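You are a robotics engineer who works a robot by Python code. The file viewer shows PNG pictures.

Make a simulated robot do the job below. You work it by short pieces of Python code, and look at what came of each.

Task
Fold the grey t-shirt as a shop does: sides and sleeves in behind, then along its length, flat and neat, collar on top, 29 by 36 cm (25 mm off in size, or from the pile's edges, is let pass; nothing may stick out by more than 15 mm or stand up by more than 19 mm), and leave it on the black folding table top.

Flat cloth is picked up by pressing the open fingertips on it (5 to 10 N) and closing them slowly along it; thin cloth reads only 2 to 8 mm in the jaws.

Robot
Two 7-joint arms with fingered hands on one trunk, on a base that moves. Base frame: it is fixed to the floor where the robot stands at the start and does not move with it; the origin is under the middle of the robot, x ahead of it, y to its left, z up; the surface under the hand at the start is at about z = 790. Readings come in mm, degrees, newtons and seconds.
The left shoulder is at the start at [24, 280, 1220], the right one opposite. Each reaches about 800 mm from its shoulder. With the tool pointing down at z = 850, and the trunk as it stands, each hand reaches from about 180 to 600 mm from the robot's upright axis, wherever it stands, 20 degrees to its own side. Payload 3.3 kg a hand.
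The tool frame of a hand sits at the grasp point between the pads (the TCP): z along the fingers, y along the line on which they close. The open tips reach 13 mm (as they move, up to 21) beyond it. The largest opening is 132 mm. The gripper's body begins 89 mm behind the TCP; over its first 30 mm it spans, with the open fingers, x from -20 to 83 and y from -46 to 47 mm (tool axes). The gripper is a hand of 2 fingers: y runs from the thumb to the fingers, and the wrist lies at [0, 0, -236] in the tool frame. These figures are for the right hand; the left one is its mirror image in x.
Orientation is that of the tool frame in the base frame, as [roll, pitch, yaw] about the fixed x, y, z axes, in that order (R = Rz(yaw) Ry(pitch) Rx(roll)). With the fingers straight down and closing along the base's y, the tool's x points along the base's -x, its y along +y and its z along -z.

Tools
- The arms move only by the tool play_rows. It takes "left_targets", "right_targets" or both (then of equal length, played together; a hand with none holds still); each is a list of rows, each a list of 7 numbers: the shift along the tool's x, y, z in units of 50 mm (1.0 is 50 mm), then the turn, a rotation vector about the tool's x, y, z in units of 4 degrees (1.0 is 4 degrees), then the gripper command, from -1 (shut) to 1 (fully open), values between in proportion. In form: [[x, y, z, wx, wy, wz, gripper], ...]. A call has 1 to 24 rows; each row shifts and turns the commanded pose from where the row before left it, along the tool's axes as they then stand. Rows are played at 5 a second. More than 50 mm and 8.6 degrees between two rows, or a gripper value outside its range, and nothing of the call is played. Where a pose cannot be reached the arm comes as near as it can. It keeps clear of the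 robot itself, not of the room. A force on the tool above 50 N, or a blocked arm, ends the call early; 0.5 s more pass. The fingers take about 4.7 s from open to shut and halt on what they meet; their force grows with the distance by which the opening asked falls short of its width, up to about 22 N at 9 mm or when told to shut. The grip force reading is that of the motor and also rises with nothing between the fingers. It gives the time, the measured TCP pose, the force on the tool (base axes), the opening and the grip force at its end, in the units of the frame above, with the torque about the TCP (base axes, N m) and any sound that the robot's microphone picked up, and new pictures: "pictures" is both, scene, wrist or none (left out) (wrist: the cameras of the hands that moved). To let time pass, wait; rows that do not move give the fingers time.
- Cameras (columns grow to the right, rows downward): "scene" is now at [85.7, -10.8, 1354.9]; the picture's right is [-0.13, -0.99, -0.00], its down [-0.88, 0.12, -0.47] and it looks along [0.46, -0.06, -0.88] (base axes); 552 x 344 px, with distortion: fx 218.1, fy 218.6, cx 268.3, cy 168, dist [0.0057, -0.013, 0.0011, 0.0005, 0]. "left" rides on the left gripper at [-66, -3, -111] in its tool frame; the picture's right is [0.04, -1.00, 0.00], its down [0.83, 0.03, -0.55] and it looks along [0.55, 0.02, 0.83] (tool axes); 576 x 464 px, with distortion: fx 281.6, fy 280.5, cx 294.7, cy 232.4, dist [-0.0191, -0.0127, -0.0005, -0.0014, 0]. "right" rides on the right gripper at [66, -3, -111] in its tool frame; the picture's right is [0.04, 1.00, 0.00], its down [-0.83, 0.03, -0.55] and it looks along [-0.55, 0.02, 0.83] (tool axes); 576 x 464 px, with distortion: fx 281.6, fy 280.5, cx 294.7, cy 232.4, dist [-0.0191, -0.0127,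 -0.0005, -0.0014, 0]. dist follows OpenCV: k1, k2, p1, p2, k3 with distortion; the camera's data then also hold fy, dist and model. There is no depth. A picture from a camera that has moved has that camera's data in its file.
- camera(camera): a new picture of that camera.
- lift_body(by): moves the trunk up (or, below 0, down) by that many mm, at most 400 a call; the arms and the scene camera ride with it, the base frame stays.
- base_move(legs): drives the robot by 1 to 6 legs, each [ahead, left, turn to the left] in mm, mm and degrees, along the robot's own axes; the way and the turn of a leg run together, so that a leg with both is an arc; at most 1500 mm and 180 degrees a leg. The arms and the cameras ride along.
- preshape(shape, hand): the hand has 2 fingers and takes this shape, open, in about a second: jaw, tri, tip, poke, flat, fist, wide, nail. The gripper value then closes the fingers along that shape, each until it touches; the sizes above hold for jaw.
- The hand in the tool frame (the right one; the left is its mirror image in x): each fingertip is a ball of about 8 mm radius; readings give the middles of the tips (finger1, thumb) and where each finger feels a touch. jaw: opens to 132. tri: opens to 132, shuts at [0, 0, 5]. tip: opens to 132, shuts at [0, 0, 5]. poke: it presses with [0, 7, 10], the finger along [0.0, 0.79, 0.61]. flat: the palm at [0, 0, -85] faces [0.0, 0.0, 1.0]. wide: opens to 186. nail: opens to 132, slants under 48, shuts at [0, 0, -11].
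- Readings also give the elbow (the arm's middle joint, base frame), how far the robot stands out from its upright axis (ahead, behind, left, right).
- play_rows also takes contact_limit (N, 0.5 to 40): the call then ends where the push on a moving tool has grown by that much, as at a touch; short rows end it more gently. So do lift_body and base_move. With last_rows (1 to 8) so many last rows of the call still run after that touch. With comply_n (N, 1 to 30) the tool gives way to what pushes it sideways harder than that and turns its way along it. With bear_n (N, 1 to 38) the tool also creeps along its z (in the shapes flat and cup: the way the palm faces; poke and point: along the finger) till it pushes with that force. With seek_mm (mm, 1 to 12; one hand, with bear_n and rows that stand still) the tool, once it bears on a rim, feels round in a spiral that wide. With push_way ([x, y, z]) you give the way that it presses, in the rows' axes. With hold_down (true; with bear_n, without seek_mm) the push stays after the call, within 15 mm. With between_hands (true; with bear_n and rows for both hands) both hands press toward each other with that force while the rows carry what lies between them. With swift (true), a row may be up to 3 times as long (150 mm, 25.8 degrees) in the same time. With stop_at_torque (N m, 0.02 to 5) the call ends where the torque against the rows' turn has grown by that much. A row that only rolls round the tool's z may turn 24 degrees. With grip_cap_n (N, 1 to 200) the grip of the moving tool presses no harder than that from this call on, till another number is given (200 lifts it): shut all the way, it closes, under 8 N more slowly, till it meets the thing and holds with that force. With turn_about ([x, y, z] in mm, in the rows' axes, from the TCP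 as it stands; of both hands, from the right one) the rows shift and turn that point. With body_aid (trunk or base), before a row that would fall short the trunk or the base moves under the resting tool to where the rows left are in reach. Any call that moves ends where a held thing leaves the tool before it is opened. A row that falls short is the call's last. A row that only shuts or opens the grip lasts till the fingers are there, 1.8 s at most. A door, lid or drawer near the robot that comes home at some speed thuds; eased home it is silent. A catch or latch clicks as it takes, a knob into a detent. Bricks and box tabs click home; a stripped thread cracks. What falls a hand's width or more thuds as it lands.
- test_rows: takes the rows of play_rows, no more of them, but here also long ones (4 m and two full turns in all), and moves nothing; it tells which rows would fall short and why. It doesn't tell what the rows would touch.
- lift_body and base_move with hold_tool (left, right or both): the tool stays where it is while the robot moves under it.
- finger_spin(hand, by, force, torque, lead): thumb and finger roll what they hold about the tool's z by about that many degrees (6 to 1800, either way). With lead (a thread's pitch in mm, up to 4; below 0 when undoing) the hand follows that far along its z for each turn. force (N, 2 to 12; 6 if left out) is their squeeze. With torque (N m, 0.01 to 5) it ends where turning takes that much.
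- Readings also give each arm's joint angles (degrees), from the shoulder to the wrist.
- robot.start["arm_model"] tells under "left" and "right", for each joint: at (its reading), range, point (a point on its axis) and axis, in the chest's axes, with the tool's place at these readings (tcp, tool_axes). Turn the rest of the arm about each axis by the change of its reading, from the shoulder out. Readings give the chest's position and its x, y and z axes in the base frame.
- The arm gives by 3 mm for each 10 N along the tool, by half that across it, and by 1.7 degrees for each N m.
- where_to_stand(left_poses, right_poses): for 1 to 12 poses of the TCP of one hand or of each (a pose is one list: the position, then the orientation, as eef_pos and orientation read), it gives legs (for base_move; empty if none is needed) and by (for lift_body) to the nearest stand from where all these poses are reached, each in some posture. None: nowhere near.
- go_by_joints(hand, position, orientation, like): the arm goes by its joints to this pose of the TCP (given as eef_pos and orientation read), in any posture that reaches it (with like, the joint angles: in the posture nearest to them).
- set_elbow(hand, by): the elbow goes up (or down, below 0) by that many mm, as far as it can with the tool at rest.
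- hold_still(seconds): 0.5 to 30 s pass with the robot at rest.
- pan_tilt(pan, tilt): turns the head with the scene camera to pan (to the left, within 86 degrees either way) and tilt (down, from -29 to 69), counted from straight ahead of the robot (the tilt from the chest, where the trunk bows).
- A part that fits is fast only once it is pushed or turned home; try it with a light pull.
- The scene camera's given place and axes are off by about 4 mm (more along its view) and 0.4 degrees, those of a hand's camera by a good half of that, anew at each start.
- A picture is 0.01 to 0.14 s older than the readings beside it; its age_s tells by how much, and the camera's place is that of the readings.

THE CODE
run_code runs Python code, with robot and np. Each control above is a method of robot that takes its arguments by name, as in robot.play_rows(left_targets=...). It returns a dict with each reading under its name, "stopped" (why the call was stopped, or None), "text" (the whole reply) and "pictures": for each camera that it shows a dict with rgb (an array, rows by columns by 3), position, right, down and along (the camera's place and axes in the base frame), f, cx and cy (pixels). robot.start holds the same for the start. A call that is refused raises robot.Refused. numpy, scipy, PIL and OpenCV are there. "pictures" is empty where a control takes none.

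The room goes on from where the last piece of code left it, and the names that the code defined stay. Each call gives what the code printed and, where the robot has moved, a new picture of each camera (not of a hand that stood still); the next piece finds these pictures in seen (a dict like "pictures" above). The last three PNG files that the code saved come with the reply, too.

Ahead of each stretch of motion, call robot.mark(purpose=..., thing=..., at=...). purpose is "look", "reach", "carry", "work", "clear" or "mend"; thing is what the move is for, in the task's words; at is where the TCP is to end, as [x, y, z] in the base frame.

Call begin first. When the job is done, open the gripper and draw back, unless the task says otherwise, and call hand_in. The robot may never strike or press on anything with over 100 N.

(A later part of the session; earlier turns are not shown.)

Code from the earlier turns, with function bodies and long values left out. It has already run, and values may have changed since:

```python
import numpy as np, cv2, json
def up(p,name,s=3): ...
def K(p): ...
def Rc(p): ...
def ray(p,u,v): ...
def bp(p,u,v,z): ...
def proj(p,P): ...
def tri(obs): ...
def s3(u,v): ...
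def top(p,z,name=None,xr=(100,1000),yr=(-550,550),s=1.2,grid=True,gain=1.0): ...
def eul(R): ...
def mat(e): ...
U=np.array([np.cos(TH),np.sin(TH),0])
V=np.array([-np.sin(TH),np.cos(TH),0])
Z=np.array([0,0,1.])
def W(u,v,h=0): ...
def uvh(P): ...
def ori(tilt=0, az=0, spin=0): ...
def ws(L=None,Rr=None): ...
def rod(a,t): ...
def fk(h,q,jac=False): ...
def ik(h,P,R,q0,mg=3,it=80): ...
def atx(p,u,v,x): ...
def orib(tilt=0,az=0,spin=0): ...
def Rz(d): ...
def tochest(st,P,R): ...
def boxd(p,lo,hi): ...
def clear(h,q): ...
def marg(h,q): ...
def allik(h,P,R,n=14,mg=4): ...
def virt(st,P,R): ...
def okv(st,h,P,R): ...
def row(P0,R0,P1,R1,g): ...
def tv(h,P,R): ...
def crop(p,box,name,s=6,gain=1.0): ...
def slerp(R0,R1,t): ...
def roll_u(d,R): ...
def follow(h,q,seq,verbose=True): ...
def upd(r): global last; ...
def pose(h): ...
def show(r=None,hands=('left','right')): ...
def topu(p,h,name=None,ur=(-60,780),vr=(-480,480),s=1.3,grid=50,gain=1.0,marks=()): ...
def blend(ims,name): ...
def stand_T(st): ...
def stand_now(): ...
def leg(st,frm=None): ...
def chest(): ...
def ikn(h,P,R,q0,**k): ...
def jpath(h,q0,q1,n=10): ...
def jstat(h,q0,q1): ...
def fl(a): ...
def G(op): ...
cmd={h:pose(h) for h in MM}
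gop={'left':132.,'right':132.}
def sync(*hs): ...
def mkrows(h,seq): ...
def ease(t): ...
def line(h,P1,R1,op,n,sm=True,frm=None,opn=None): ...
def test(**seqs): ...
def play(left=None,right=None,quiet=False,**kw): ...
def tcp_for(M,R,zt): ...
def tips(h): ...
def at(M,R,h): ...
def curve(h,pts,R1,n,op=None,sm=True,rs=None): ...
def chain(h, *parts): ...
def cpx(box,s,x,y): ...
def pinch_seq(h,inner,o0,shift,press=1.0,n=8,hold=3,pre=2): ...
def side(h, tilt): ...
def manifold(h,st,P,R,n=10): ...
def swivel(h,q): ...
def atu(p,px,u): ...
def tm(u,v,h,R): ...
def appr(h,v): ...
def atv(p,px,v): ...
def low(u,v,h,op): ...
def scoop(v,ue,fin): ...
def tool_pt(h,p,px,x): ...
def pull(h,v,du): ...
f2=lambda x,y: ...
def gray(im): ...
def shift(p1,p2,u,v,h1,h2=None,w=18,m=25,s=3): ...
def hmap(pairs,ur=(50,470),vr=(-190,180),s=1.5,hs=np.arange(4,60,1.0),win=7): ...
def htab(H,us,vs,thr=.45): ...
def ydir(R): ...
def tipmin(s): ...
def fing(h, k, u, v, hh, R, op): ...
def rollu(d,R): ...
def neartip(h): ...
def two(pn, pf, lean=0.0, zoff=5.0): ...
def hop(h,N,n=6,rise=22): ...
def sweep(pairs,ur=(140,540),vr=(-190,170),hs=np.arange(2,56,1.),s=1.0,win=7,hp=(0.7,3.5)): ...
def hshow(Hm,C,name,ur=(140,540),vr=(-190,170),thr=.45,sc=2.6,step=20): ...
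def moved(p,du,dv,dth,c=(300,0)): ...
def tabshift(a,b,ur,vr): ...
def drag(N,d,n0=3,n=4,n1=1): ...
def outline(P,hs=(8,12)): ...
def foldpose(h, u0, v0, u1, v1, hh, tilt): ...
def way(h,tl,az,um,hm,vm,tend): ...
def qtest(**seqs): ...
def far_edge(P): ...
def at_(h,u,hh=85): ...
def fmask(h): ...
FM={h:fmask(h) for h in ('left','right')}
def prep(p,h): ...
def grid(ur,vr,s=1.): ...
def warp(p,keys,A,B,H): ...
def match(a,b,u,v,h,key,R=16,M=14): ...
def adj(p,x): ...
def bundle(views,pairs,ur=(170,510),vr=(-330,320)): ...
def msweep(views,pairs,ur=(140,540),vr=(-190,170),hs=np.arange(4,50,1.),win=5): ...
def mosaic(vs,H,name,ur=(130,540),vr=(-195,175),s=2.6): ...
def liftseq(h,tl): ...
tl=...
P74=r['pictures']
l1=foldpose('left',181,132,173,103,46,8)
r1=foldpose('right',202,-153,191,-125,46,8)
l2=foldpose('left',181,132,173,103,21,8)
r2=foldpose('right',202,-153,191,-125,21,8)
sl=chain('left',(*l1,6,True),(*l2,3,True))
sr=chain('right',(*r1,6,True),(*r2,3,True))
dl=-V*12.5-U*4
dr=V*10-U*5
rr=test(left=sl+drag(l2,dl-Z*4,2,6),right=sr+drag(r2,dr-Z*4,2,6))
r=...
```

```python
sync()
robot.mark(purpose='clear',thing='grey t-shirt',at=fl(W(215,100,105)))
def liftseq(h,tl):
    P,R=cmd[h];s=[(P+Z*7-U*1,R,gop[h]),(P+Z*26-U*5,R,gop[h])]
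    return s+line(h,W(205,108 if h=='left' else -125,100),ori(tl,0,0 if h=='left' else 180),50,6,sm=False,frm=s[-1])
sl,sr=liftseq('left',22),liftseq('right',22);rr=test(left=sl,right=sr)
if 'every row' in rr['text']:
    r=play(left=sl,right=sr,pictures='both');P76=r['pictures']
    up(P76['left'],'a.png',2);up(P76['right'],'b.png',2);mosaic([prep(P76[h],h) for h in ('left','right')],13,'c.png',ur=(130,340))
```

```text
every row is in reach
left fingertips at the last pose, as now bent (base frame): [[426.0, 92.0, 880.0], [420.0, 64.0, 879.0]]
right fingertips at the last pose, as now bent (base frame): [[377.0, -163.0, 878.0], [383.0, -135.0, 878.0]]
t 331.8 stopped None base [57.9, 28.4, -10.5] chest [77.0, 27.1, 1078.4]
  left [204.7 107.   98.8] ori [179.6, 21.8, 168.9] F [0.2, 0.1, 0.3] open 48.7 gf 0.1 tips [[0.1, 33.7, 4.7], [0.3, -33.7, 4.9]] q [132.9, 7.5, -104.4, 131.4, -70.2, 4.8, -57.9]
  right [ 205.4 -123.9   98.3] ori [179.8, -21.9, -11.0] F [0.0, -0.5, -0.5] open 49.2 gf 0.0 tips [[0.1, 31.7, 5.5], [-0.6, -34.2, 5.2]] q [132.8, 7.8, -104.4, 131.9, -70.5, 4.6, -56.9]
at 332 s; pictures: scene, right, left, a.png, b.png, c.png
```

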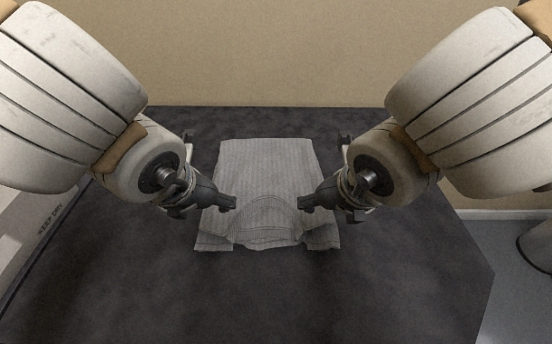

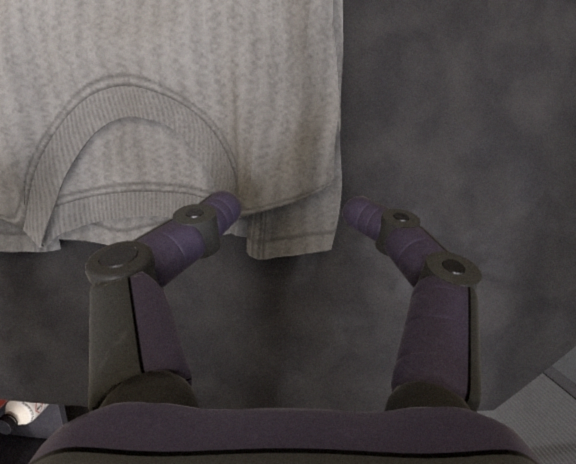

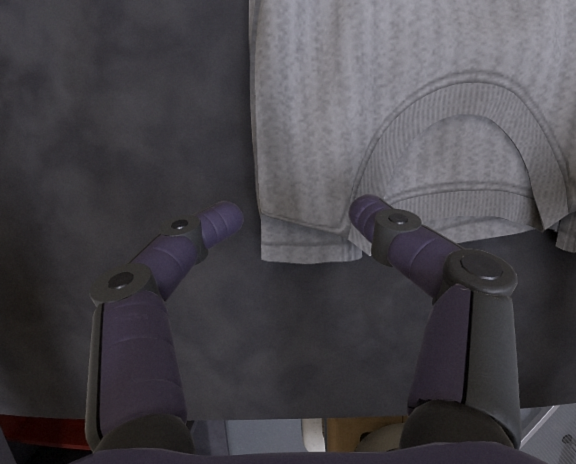

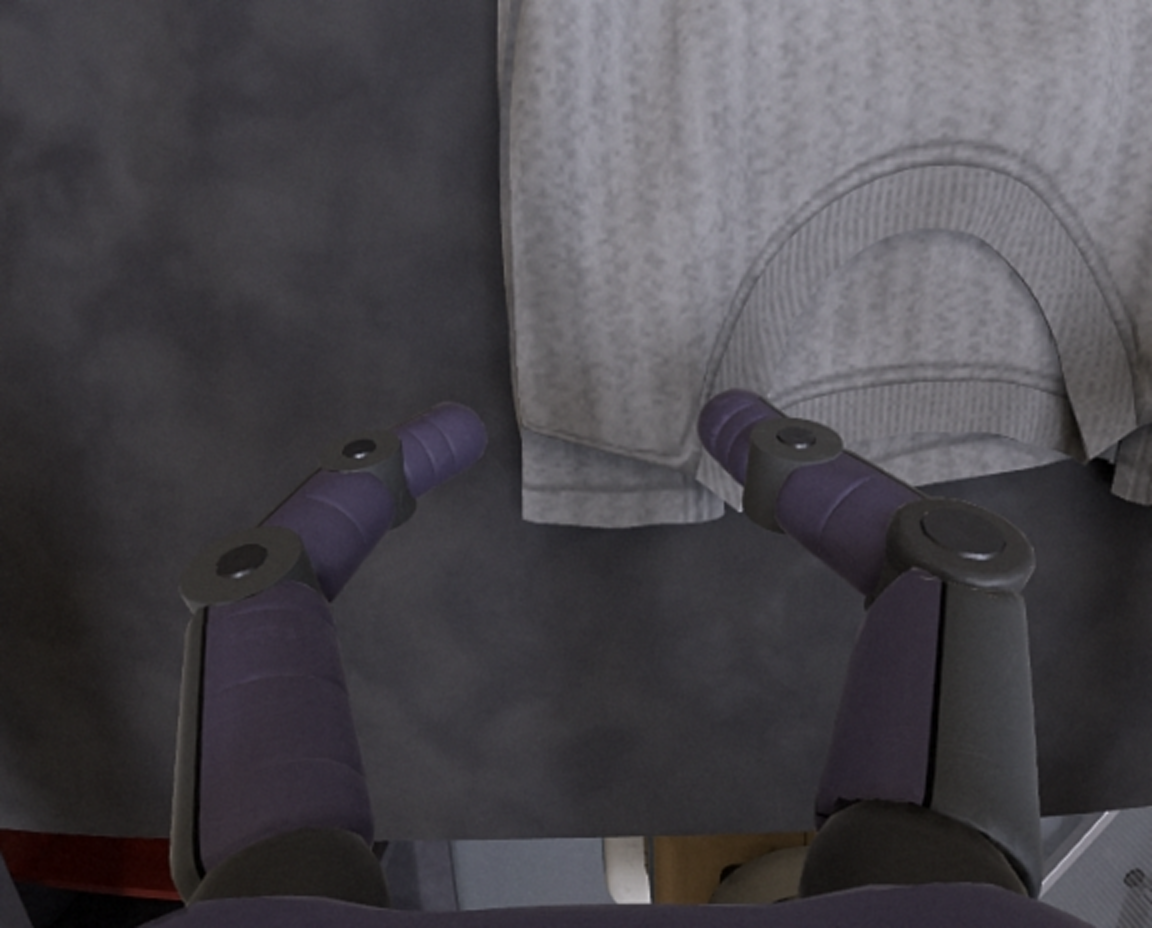

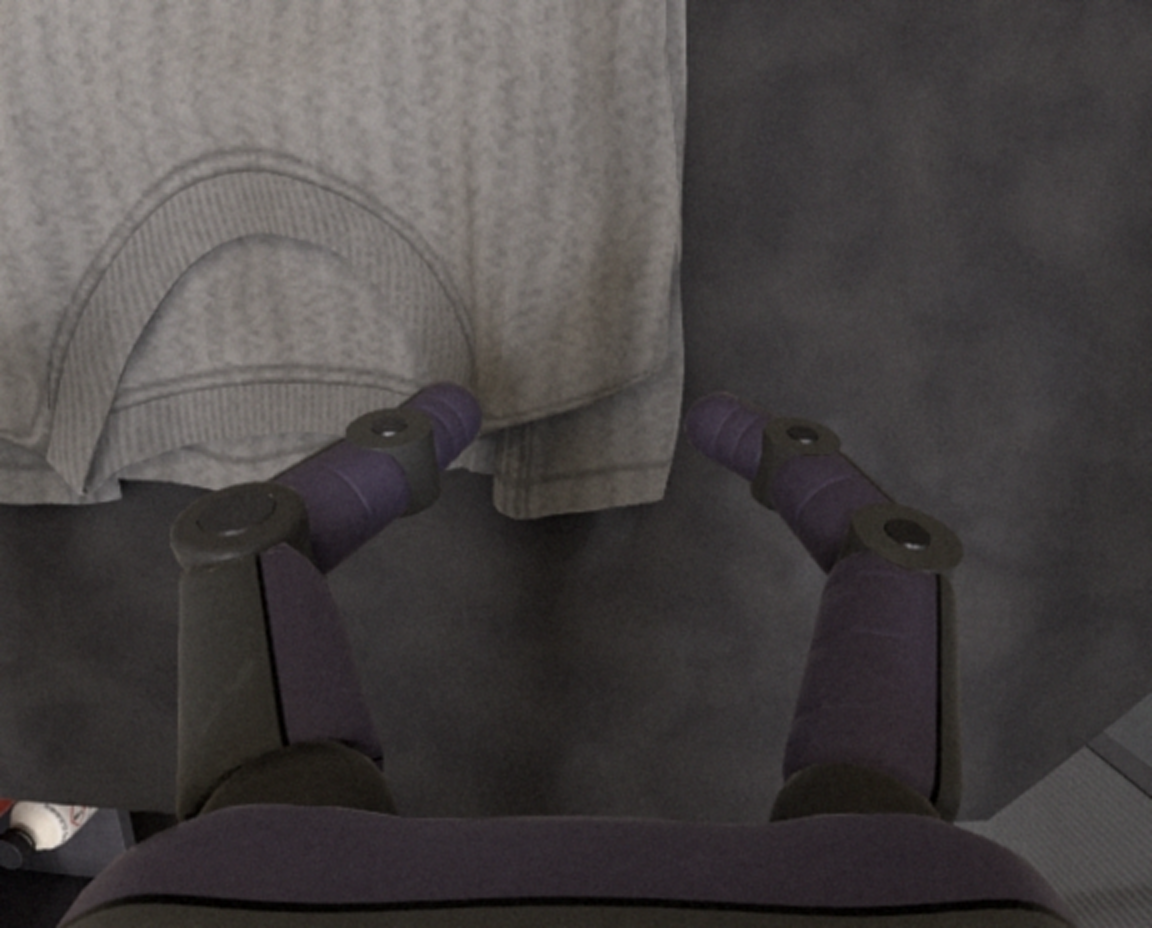

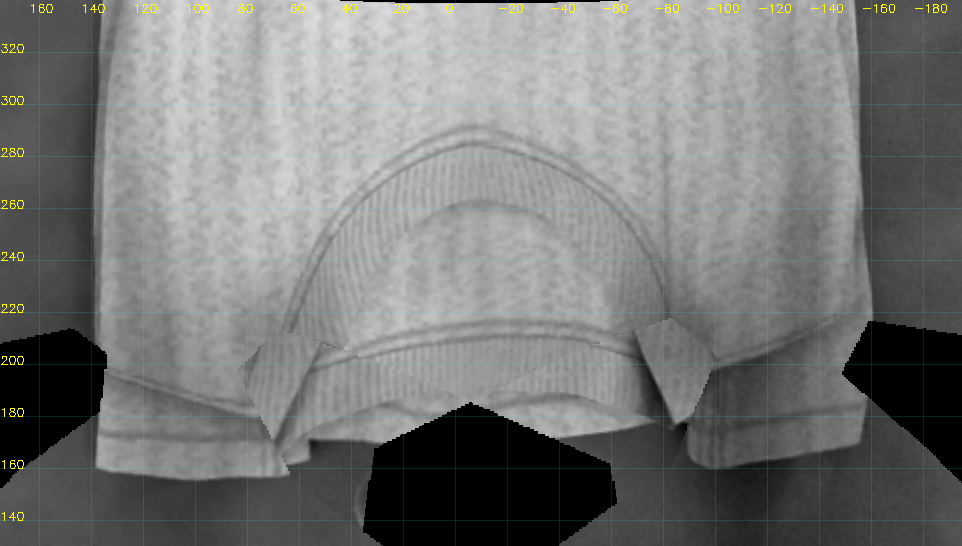

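```python
sync()
robot.mark(purpose='clear',thing='grey t-shirt',at=fl(W(245,175,125)))
sl=line('left',W(245,172,125),ori(26,0,0),90,8);sr=line('right',W(245,-190,125),ori(26,0,180),90,8)
rr=test(left=sl,right=sr)
if 'every row' in rr['text']:
    r=play(left=sl,right=sr,pictures='both');P77=r['pictures']
    up(P77['left'],'a.png',2);up(P77['right'],'b.png',2)
```

```text
every row is in reach
left fingertips at the last pose, as now bent (base frame): [[482.0, 167.0, 905.0], [469.0, 102.0, 905.0]]
right fingertips at the last pose, as now bent (base frame): [[401.0, -253.0, 905.0], [413.0, -188.0, 905.0]]
t 333.8 stopped None base [57.9, 28.4, -10.5] chest [76.9, 26.9, 1078.8]
  left [244.8 172.1 124.2] ori [-180.0, 26.1, 168.9] F [-0.4, 0.1, 0.2] open 87.8 gf 0.0 tips [[0.0, 52.7, 5.1], [-0.3, -54.3, 4.7]] q [137.0, 22.2, -110.2, 134.1, -69.4, 1.7, -70.9]
  right [ 244.5 -190.9  124.9] ori [-179.8, -26.0, -10.8] F [-0.1, -0.5, -0.5] open 87.6 gf 0.0 tips [[-0.5, 52.4, 5.9], [0.0, -53.9, 4.9]] q [138.5, 22.9, -111.8, 134.9, -67.9, 2.0, -70.6]
at 334 s; pictures: scene, right, left, a.png, b.png
```

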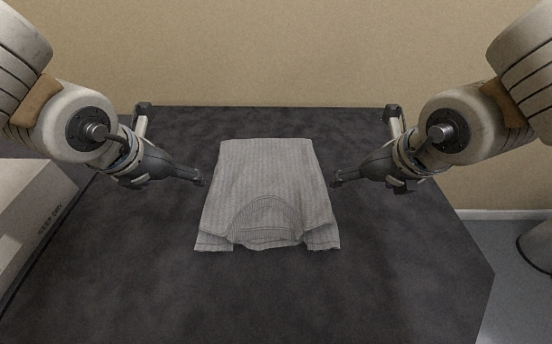

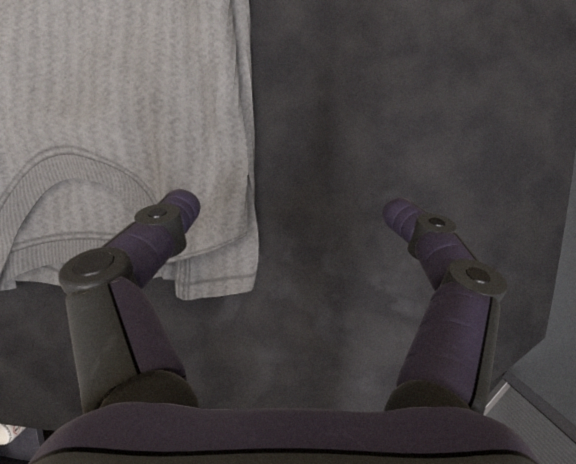

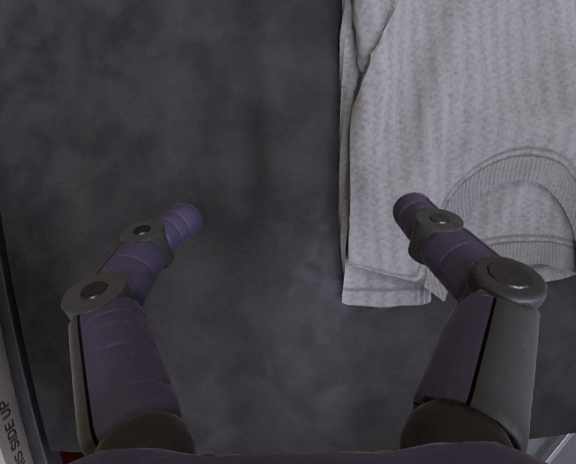

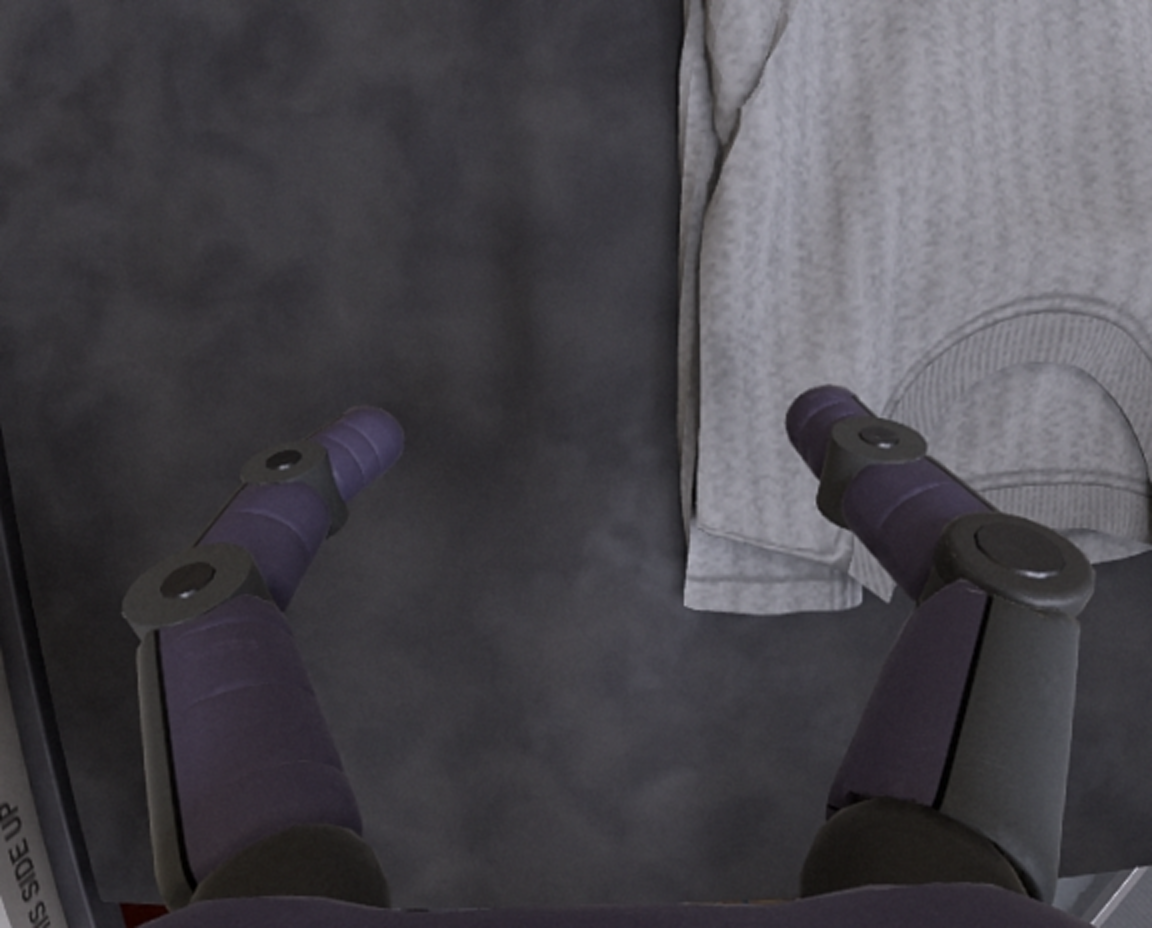

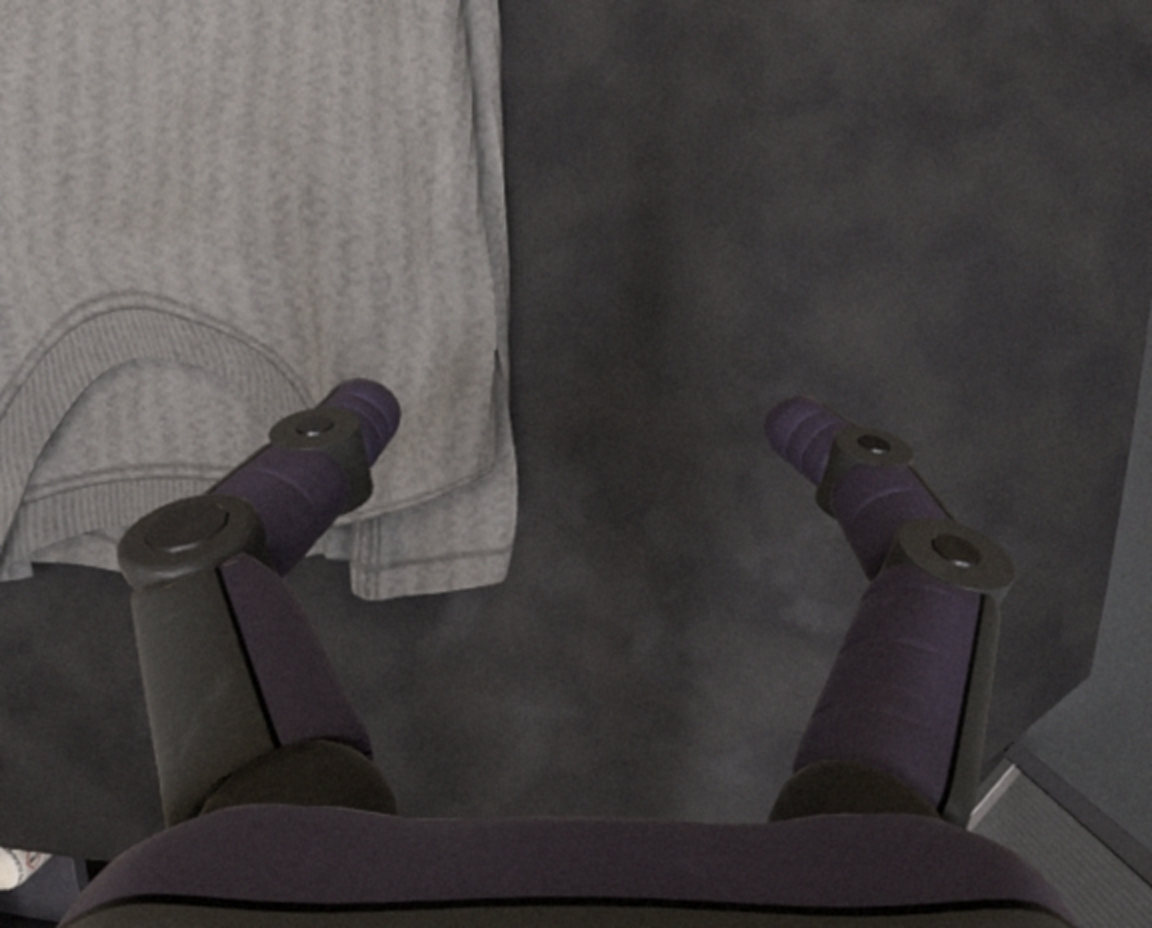

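```python
FM0=dict(FM)
def mk(h,poly):
    m=np.ones((464,576),np.uint8);cv2.fillPoly(m,[np.array(p) for p in poly],0);return m
FM.update(left=mk('left',[[(78,464),(84,275),(165,212),(228,193),(250,205),(246,232),(210,262),(172,305),(195,464)],[(395,464),(402,380),(425,303),(366,262),(343,210),(362,189),(424,208),(523,255),(528,464)],[(60,464),(100,438),(520,432),(576,460),(576,464)]]),
          right=mk('right',[[(83,420),(80,250),(170,203),(225,185),(247,205),(225,255),(170,292),(203,420)],[(382,420),(403,285),(370,250),(338,215),(352,190),(420,204),(488,260),(484,420)],[(20,464),(50,425),(100,396),(480,402),(545,464)]]))
v76=[prep(P76[h],h) for h in ('left','right')]
FM.update(left=mk('left',[[(70,464),(55,285),(120,222),(180,197),(208,212),(180,262),(150,305),(190,464)],[(395,464),(410,380),(452,303),(402,258),(387,205),(412,187),(470,215),(553,275),(535,464)],[(60,464),(100,438),(520,432),(576,460),(576,464)]]),
          right=mk('right',[[(75,420),(53,262),(130,208),(178,183),(206,205),(190,250),(148,292),(203,420)],[(382,420),(428,288),(402,255),(377,212),(398,192),(460,215),(513,285),(490,420)],[(20,464),(50,425),(100,396),(480,402),(545,464)]]))
v77=[prep(P77[h],h) for h in ('left','right')]
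vs=v76+v77;prs=[(0,1),(0,2),(1,3),(0,3),(1,2),(2,3)]
vw2=bundle(vs,prs,ur=(60,380))
Hm2,C2=msweep(vw2,prs,ur=(140,400));hshow(Hm2,C2,'a.png',ur=(140,400),thr=.2)
mosaic(vw2,13,'b.png',ur=(130,420))
crop(P77['scene'],(180,125,355,265),'c.png',6,1.2)
```

```text
81 matches, table 20 median res 1.07 -> 0.45
[[ 0.2  0.1 -4.2  0.1 -0.1 -0.1]
 [-0.2 -0.2  2.1  0.  -0.   0.3]
 [ 0.2 -0.1 -3.8  0.1 -0.  -0.1]
 [-0.2  0.2  1.2  0.1 -0.   0.3]]
at 334 s; pictures: a.png, b.png, c.png
```

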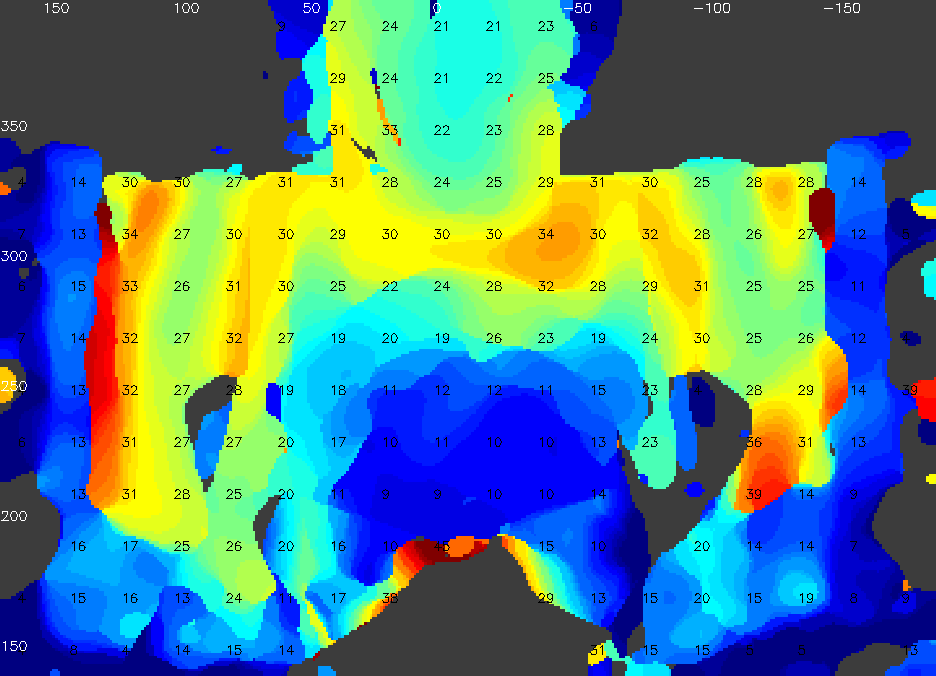

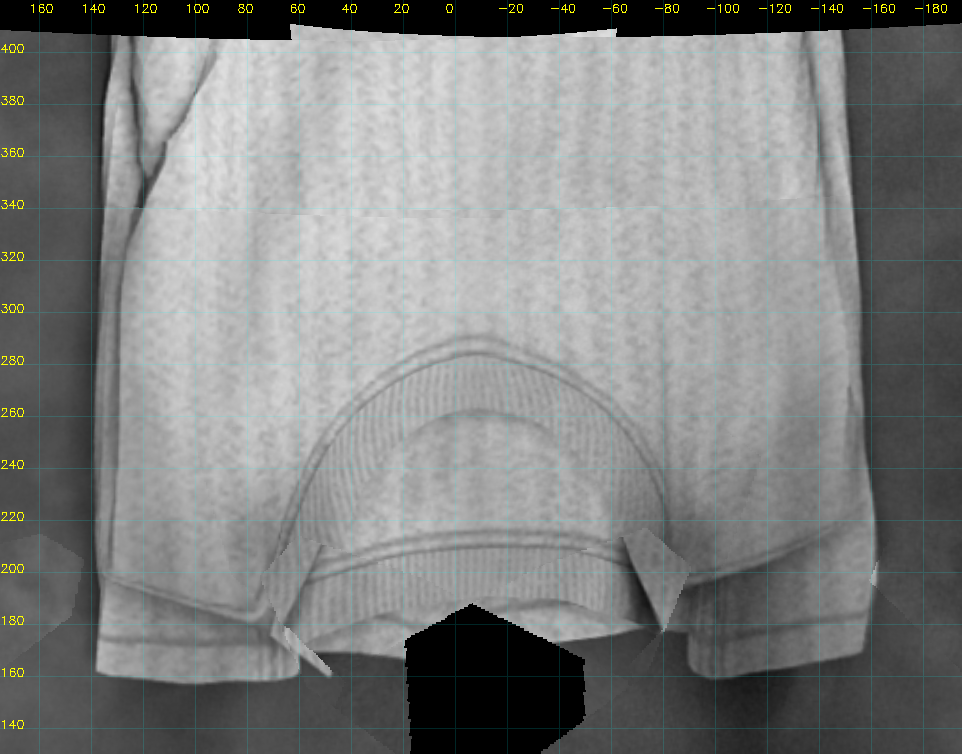

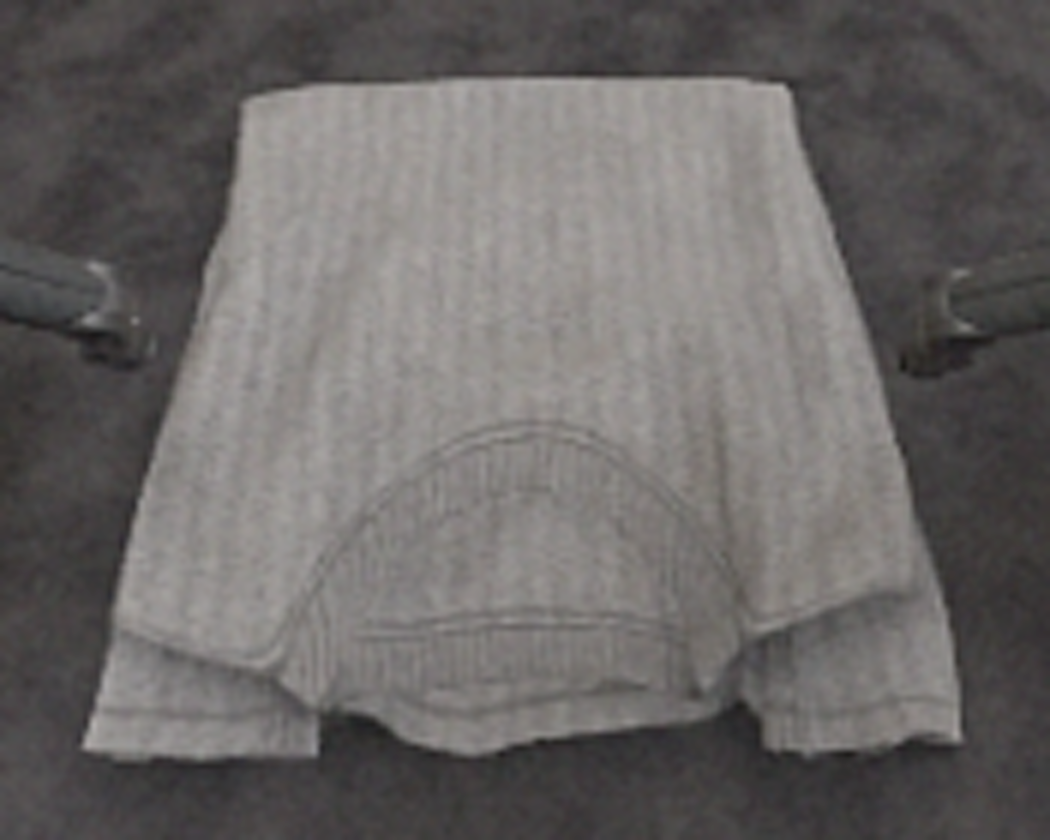

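```python
sync()
l1=foldpose('left',352,116,372,100,56,20);r1=foldpose('right',219,-133,211,-110,56,12)
l2=foldpose('left',352,116,372,100,26,20);r2=foldpose('right',219,-133,211,-110,25,12)
print(l1[2],r1[2])
sl=chain('left',(*l1,11,True),(*l2,4,True));sr=chain('right',(*r1,11,True),(*r2,4,True))
rr=test(left=sl,right=sr);print(tipmin(sl),tipmin(sr))
if 'every row' in rr['text']:
    robot.mark(purpose='work',thing='grey t-shirt: press the raised spots flat',at=fl(r2[0]))
    r=play(left=sl,right=sr);print(tips('left'),tips('right'))
    r=play(left=[l2]*7,right=[r2]*7,bear_n=12,pictures='both');print(tips('left'),tips('right'));P78=r['pictures']
    up(P78['left'],'a.png',2);up(P78['right'],'b.png',2)
```

```text
8.612496949731295 7.351591323771835
every row is in reach
left fingertips at the last pose, as now bent (base frame): [[542.0, 90.0, 812.0], [612.0, 9.0, 812.0]]
right fingertips at the last pose, as now bent (base frame): [[396.0, -200.0, 809.0], [381.0, -94.0, 809.0]]
[116, 111, 105, 98, 91, 84, 77, 70, 64, 60, 56, 50, 41, 32, 26] [117, 112, 106, 99, 92, 84, 77, 70, 65, 60, 56, 50, 40, 31, 25]
t 337.5 stopped None base [57.9, 28.4, -10.5] chest [77.7, 26.1, 1078.3]
  left [362.2 105.7  32. ] ori [-179.8, 20.2, -139.4] F [0.7, -0.8, 2.1] open 8.6 gf 0.0 tips [[0.1, 11.1, 4.9], [-0.1, -12.3, 3.4]] q [113.8, -15.7, -126.6, 59.4, -74.9, 20.4, -57.0]
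  right [ 214.3 -122.    29.4] ori [180.0, -11.9, 8.2] F [0.1, -0.1, 0.0] open 5.8 gf 1.5 tips [[0.1, 6.3, 3.2], [0.0, -10.8, 4.0]] q [122.1, 11.9, -114.0, 122.8, -60.7, 1.8, -90.1]
[array([354.6, 113.9,  27.3]), array([372.7,  99. ,  28.9])] [array([ 217.1, -127.7,   26.3]), array([ 211.6, -111.5,   25.5])]
t 339.4 stopped None base [57.9, 28.4, -10.5] chest [75.6, 26.1, 1078.5]
  left [363.3 107.5  27. ] ori [-179.7, 20.2, -139.4] F [-1.0, -2.7, 10.5] open 8.9 gf 0.1 tips [[0.0, 12.3, 4.6], [-0.1, -12.3, 3.4]] q [112.9, -15.6, -127.2, 58.7, -74.3, 20.0, -57.3]
  right [ 215.5 -121.5   23. ] ori [180.0, -12.0, 8.2] F [-2.6, -1.3, 11.6] open 5.5 gf 0.5 tips [[-0.1, 6.8, 4.4], [0.0, -10.8, 4.0]] q [120.9, 11.6, -114.7, 121.8, -60.4, 0.8, -91.0]
  ! left_mean force [-0.25, -1.89, 6.95]
  ! right_mean force [-1.59, -0.94, 7.67]
[array([354.7, 116.4,  22.6]), array([373.7, 100.8,  23.9])] [array([ 218.5, -127.7,   18.7]), array([ 212.7, -111.1,   19.1])]
at 339 s; pictures: scene, right, left, a.png, b.png
```

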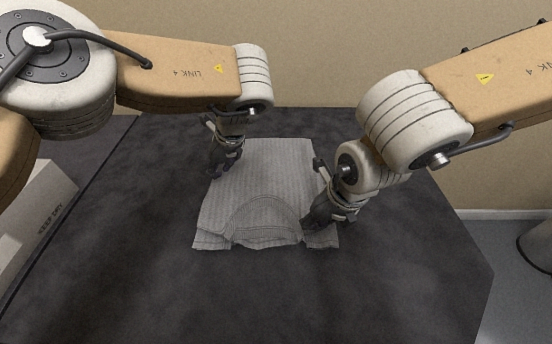

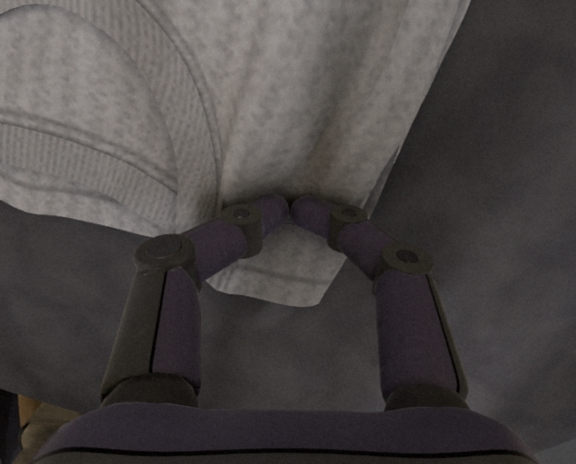

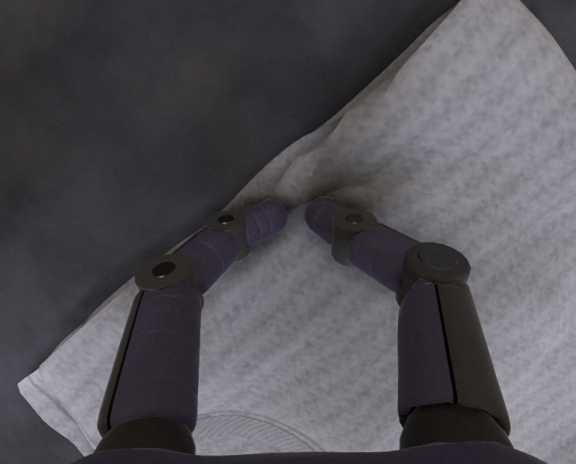

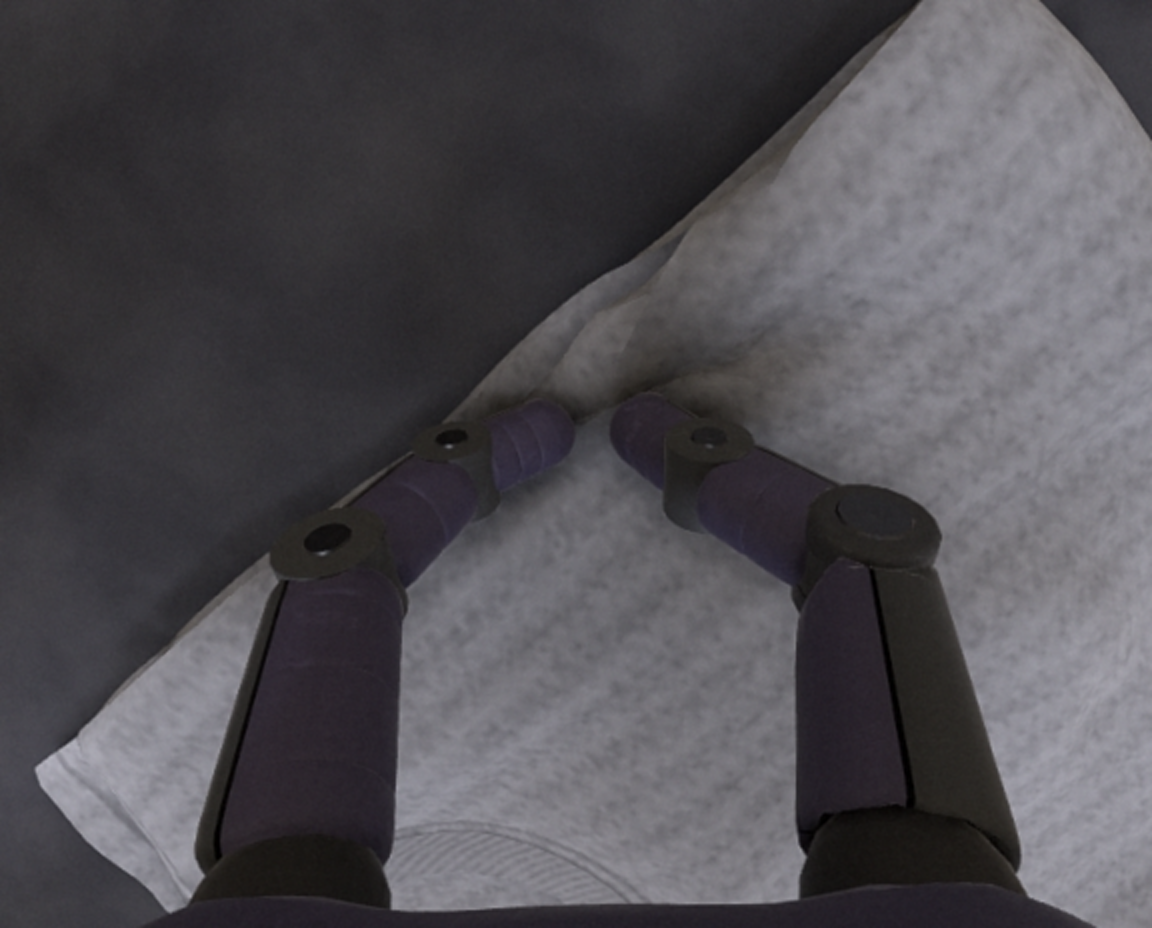

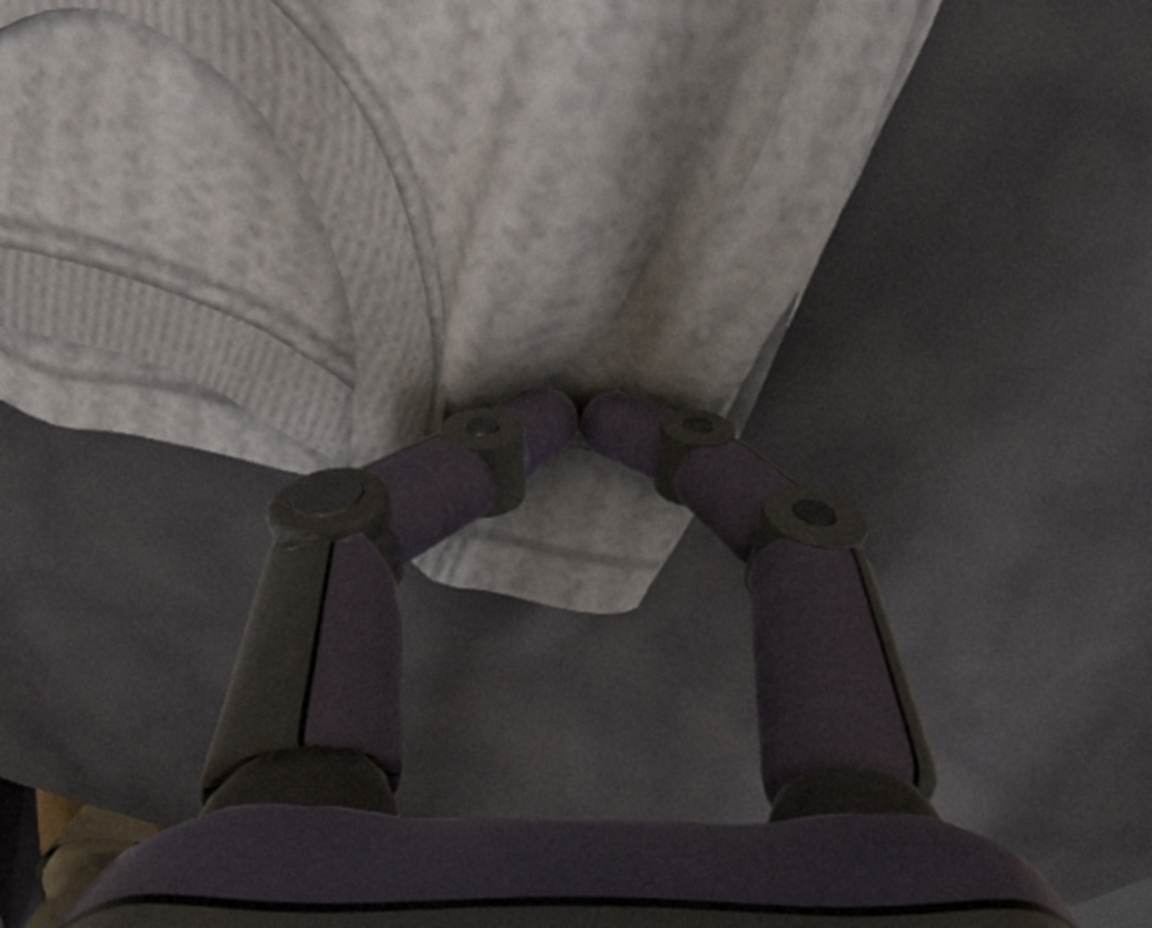

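```python
sync()
robot.mark(purpose='reach',thing='grey t-shirt: far side folds',at=fl(W(400,-120,85)))
def at2(h,u,v,hh=85,tl=28): return (W(u,v,hh),ori(tl,0,0 if h=='left' else 180),38)
sl=hop('left',at2('left',330,100),9,24);sr=hop('right',at2('right',240,-120,85,26),9,24)
nxt=[((385,100),(300,-120)),((440,100),(380,-118))]
tl_,tr_=list(sl),list(sr)
for a,b in nxt: tl_+=line('left',*at2('left',*a),3,frm=tl_[-1]);tr_+=line('right',*at2('right',*b),3,frm=tr_[-1])
rr=test(left=tl_,right=tr_);SEQ2=[]
if 'every row' in rr['text']:
    r=play(left=sl,right=sr,pictures='both',quiet=True);SEQ2.append(r['pictures'])
    for a,b in nxt:
        r=play(left=line('left',*at2('left',*a),3),right=line('right',*at2('right',*b),3),pictures='both',quiet=True);SEQ2.append(r['pictures'])
    show();FM.update(FM0)
    views=[prep(S_[h],h) for h in ('left','right') for S_ in SEQ2]
    pairs=[(0,1),(1,2),(0,2),(3,4),(4,5),(3,5),(0,4),(1,5),(0,5),(2,5)]
    vw3=bundle(views,pairs)
    Hm3,C3=msweep(vw3,pairs+[(0,3),(1,4)]);hshow(Hm3,C3,'a.png',thr=.2);mosaic(vw3,13,'b.png')
```

```text
every row is in reach
left fingertips at the last pose, as now bent (base frame): [[657.0, 41.0, 861.0], [652.0, 17.0, 862.0]]
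right fingertips at the last pose, as now bent (base frame): [[552.0, -182.0, 862.0], [556.0, -166.0, 862.0]]
t 343.8 stopped None base [57.9, 28.4, -10.5] chest [78.5, 26.6, 1077.2]
  left [440.8 102.   80.4] ori [179.9, 27.7, 169.2] F [-0.1, 0.4, 0.5] open 37.4 gf 0.1 tips [[0.3, 27.3, 5.7], [0.3, -28.2, 4.9]] q [120.4, -0.9, -125.7, 72.1, -55.2, 8.7, -104.0]
  right [ 381.  -117.6   81.1] ori [179.7, -27.6, -10.8] F [-0.3, -0.4, -0.4] open 36.7 gf 0.1 tips [[0.5, 27.4, 4.1], [0.2, -27.1, 4.6]] q [123.1, 5.1, -118.5, 92.2, -62.0, 0.0, -93.0]
258 matches, table 98 median res 1.19 -> 0.27
[[-0.  -0.  -3.2 -0.  -0.1 -0.1]
 [-0.1 -0.5 -3.7  0.  -0.  -0.1]
 [ 0.3  0.1 -3.2  0.  -0.1 -0.1]
 [ 0.2 -0.1  3.4  0.1  0.   0.2]
 [-0.   0.1  3.   0.1 -0.   0.1]
 [-0.5  0.4  3.4  0.1  0.   0.1]]
at 344 s; pictures: scene, right, left, a.png, b.png
```

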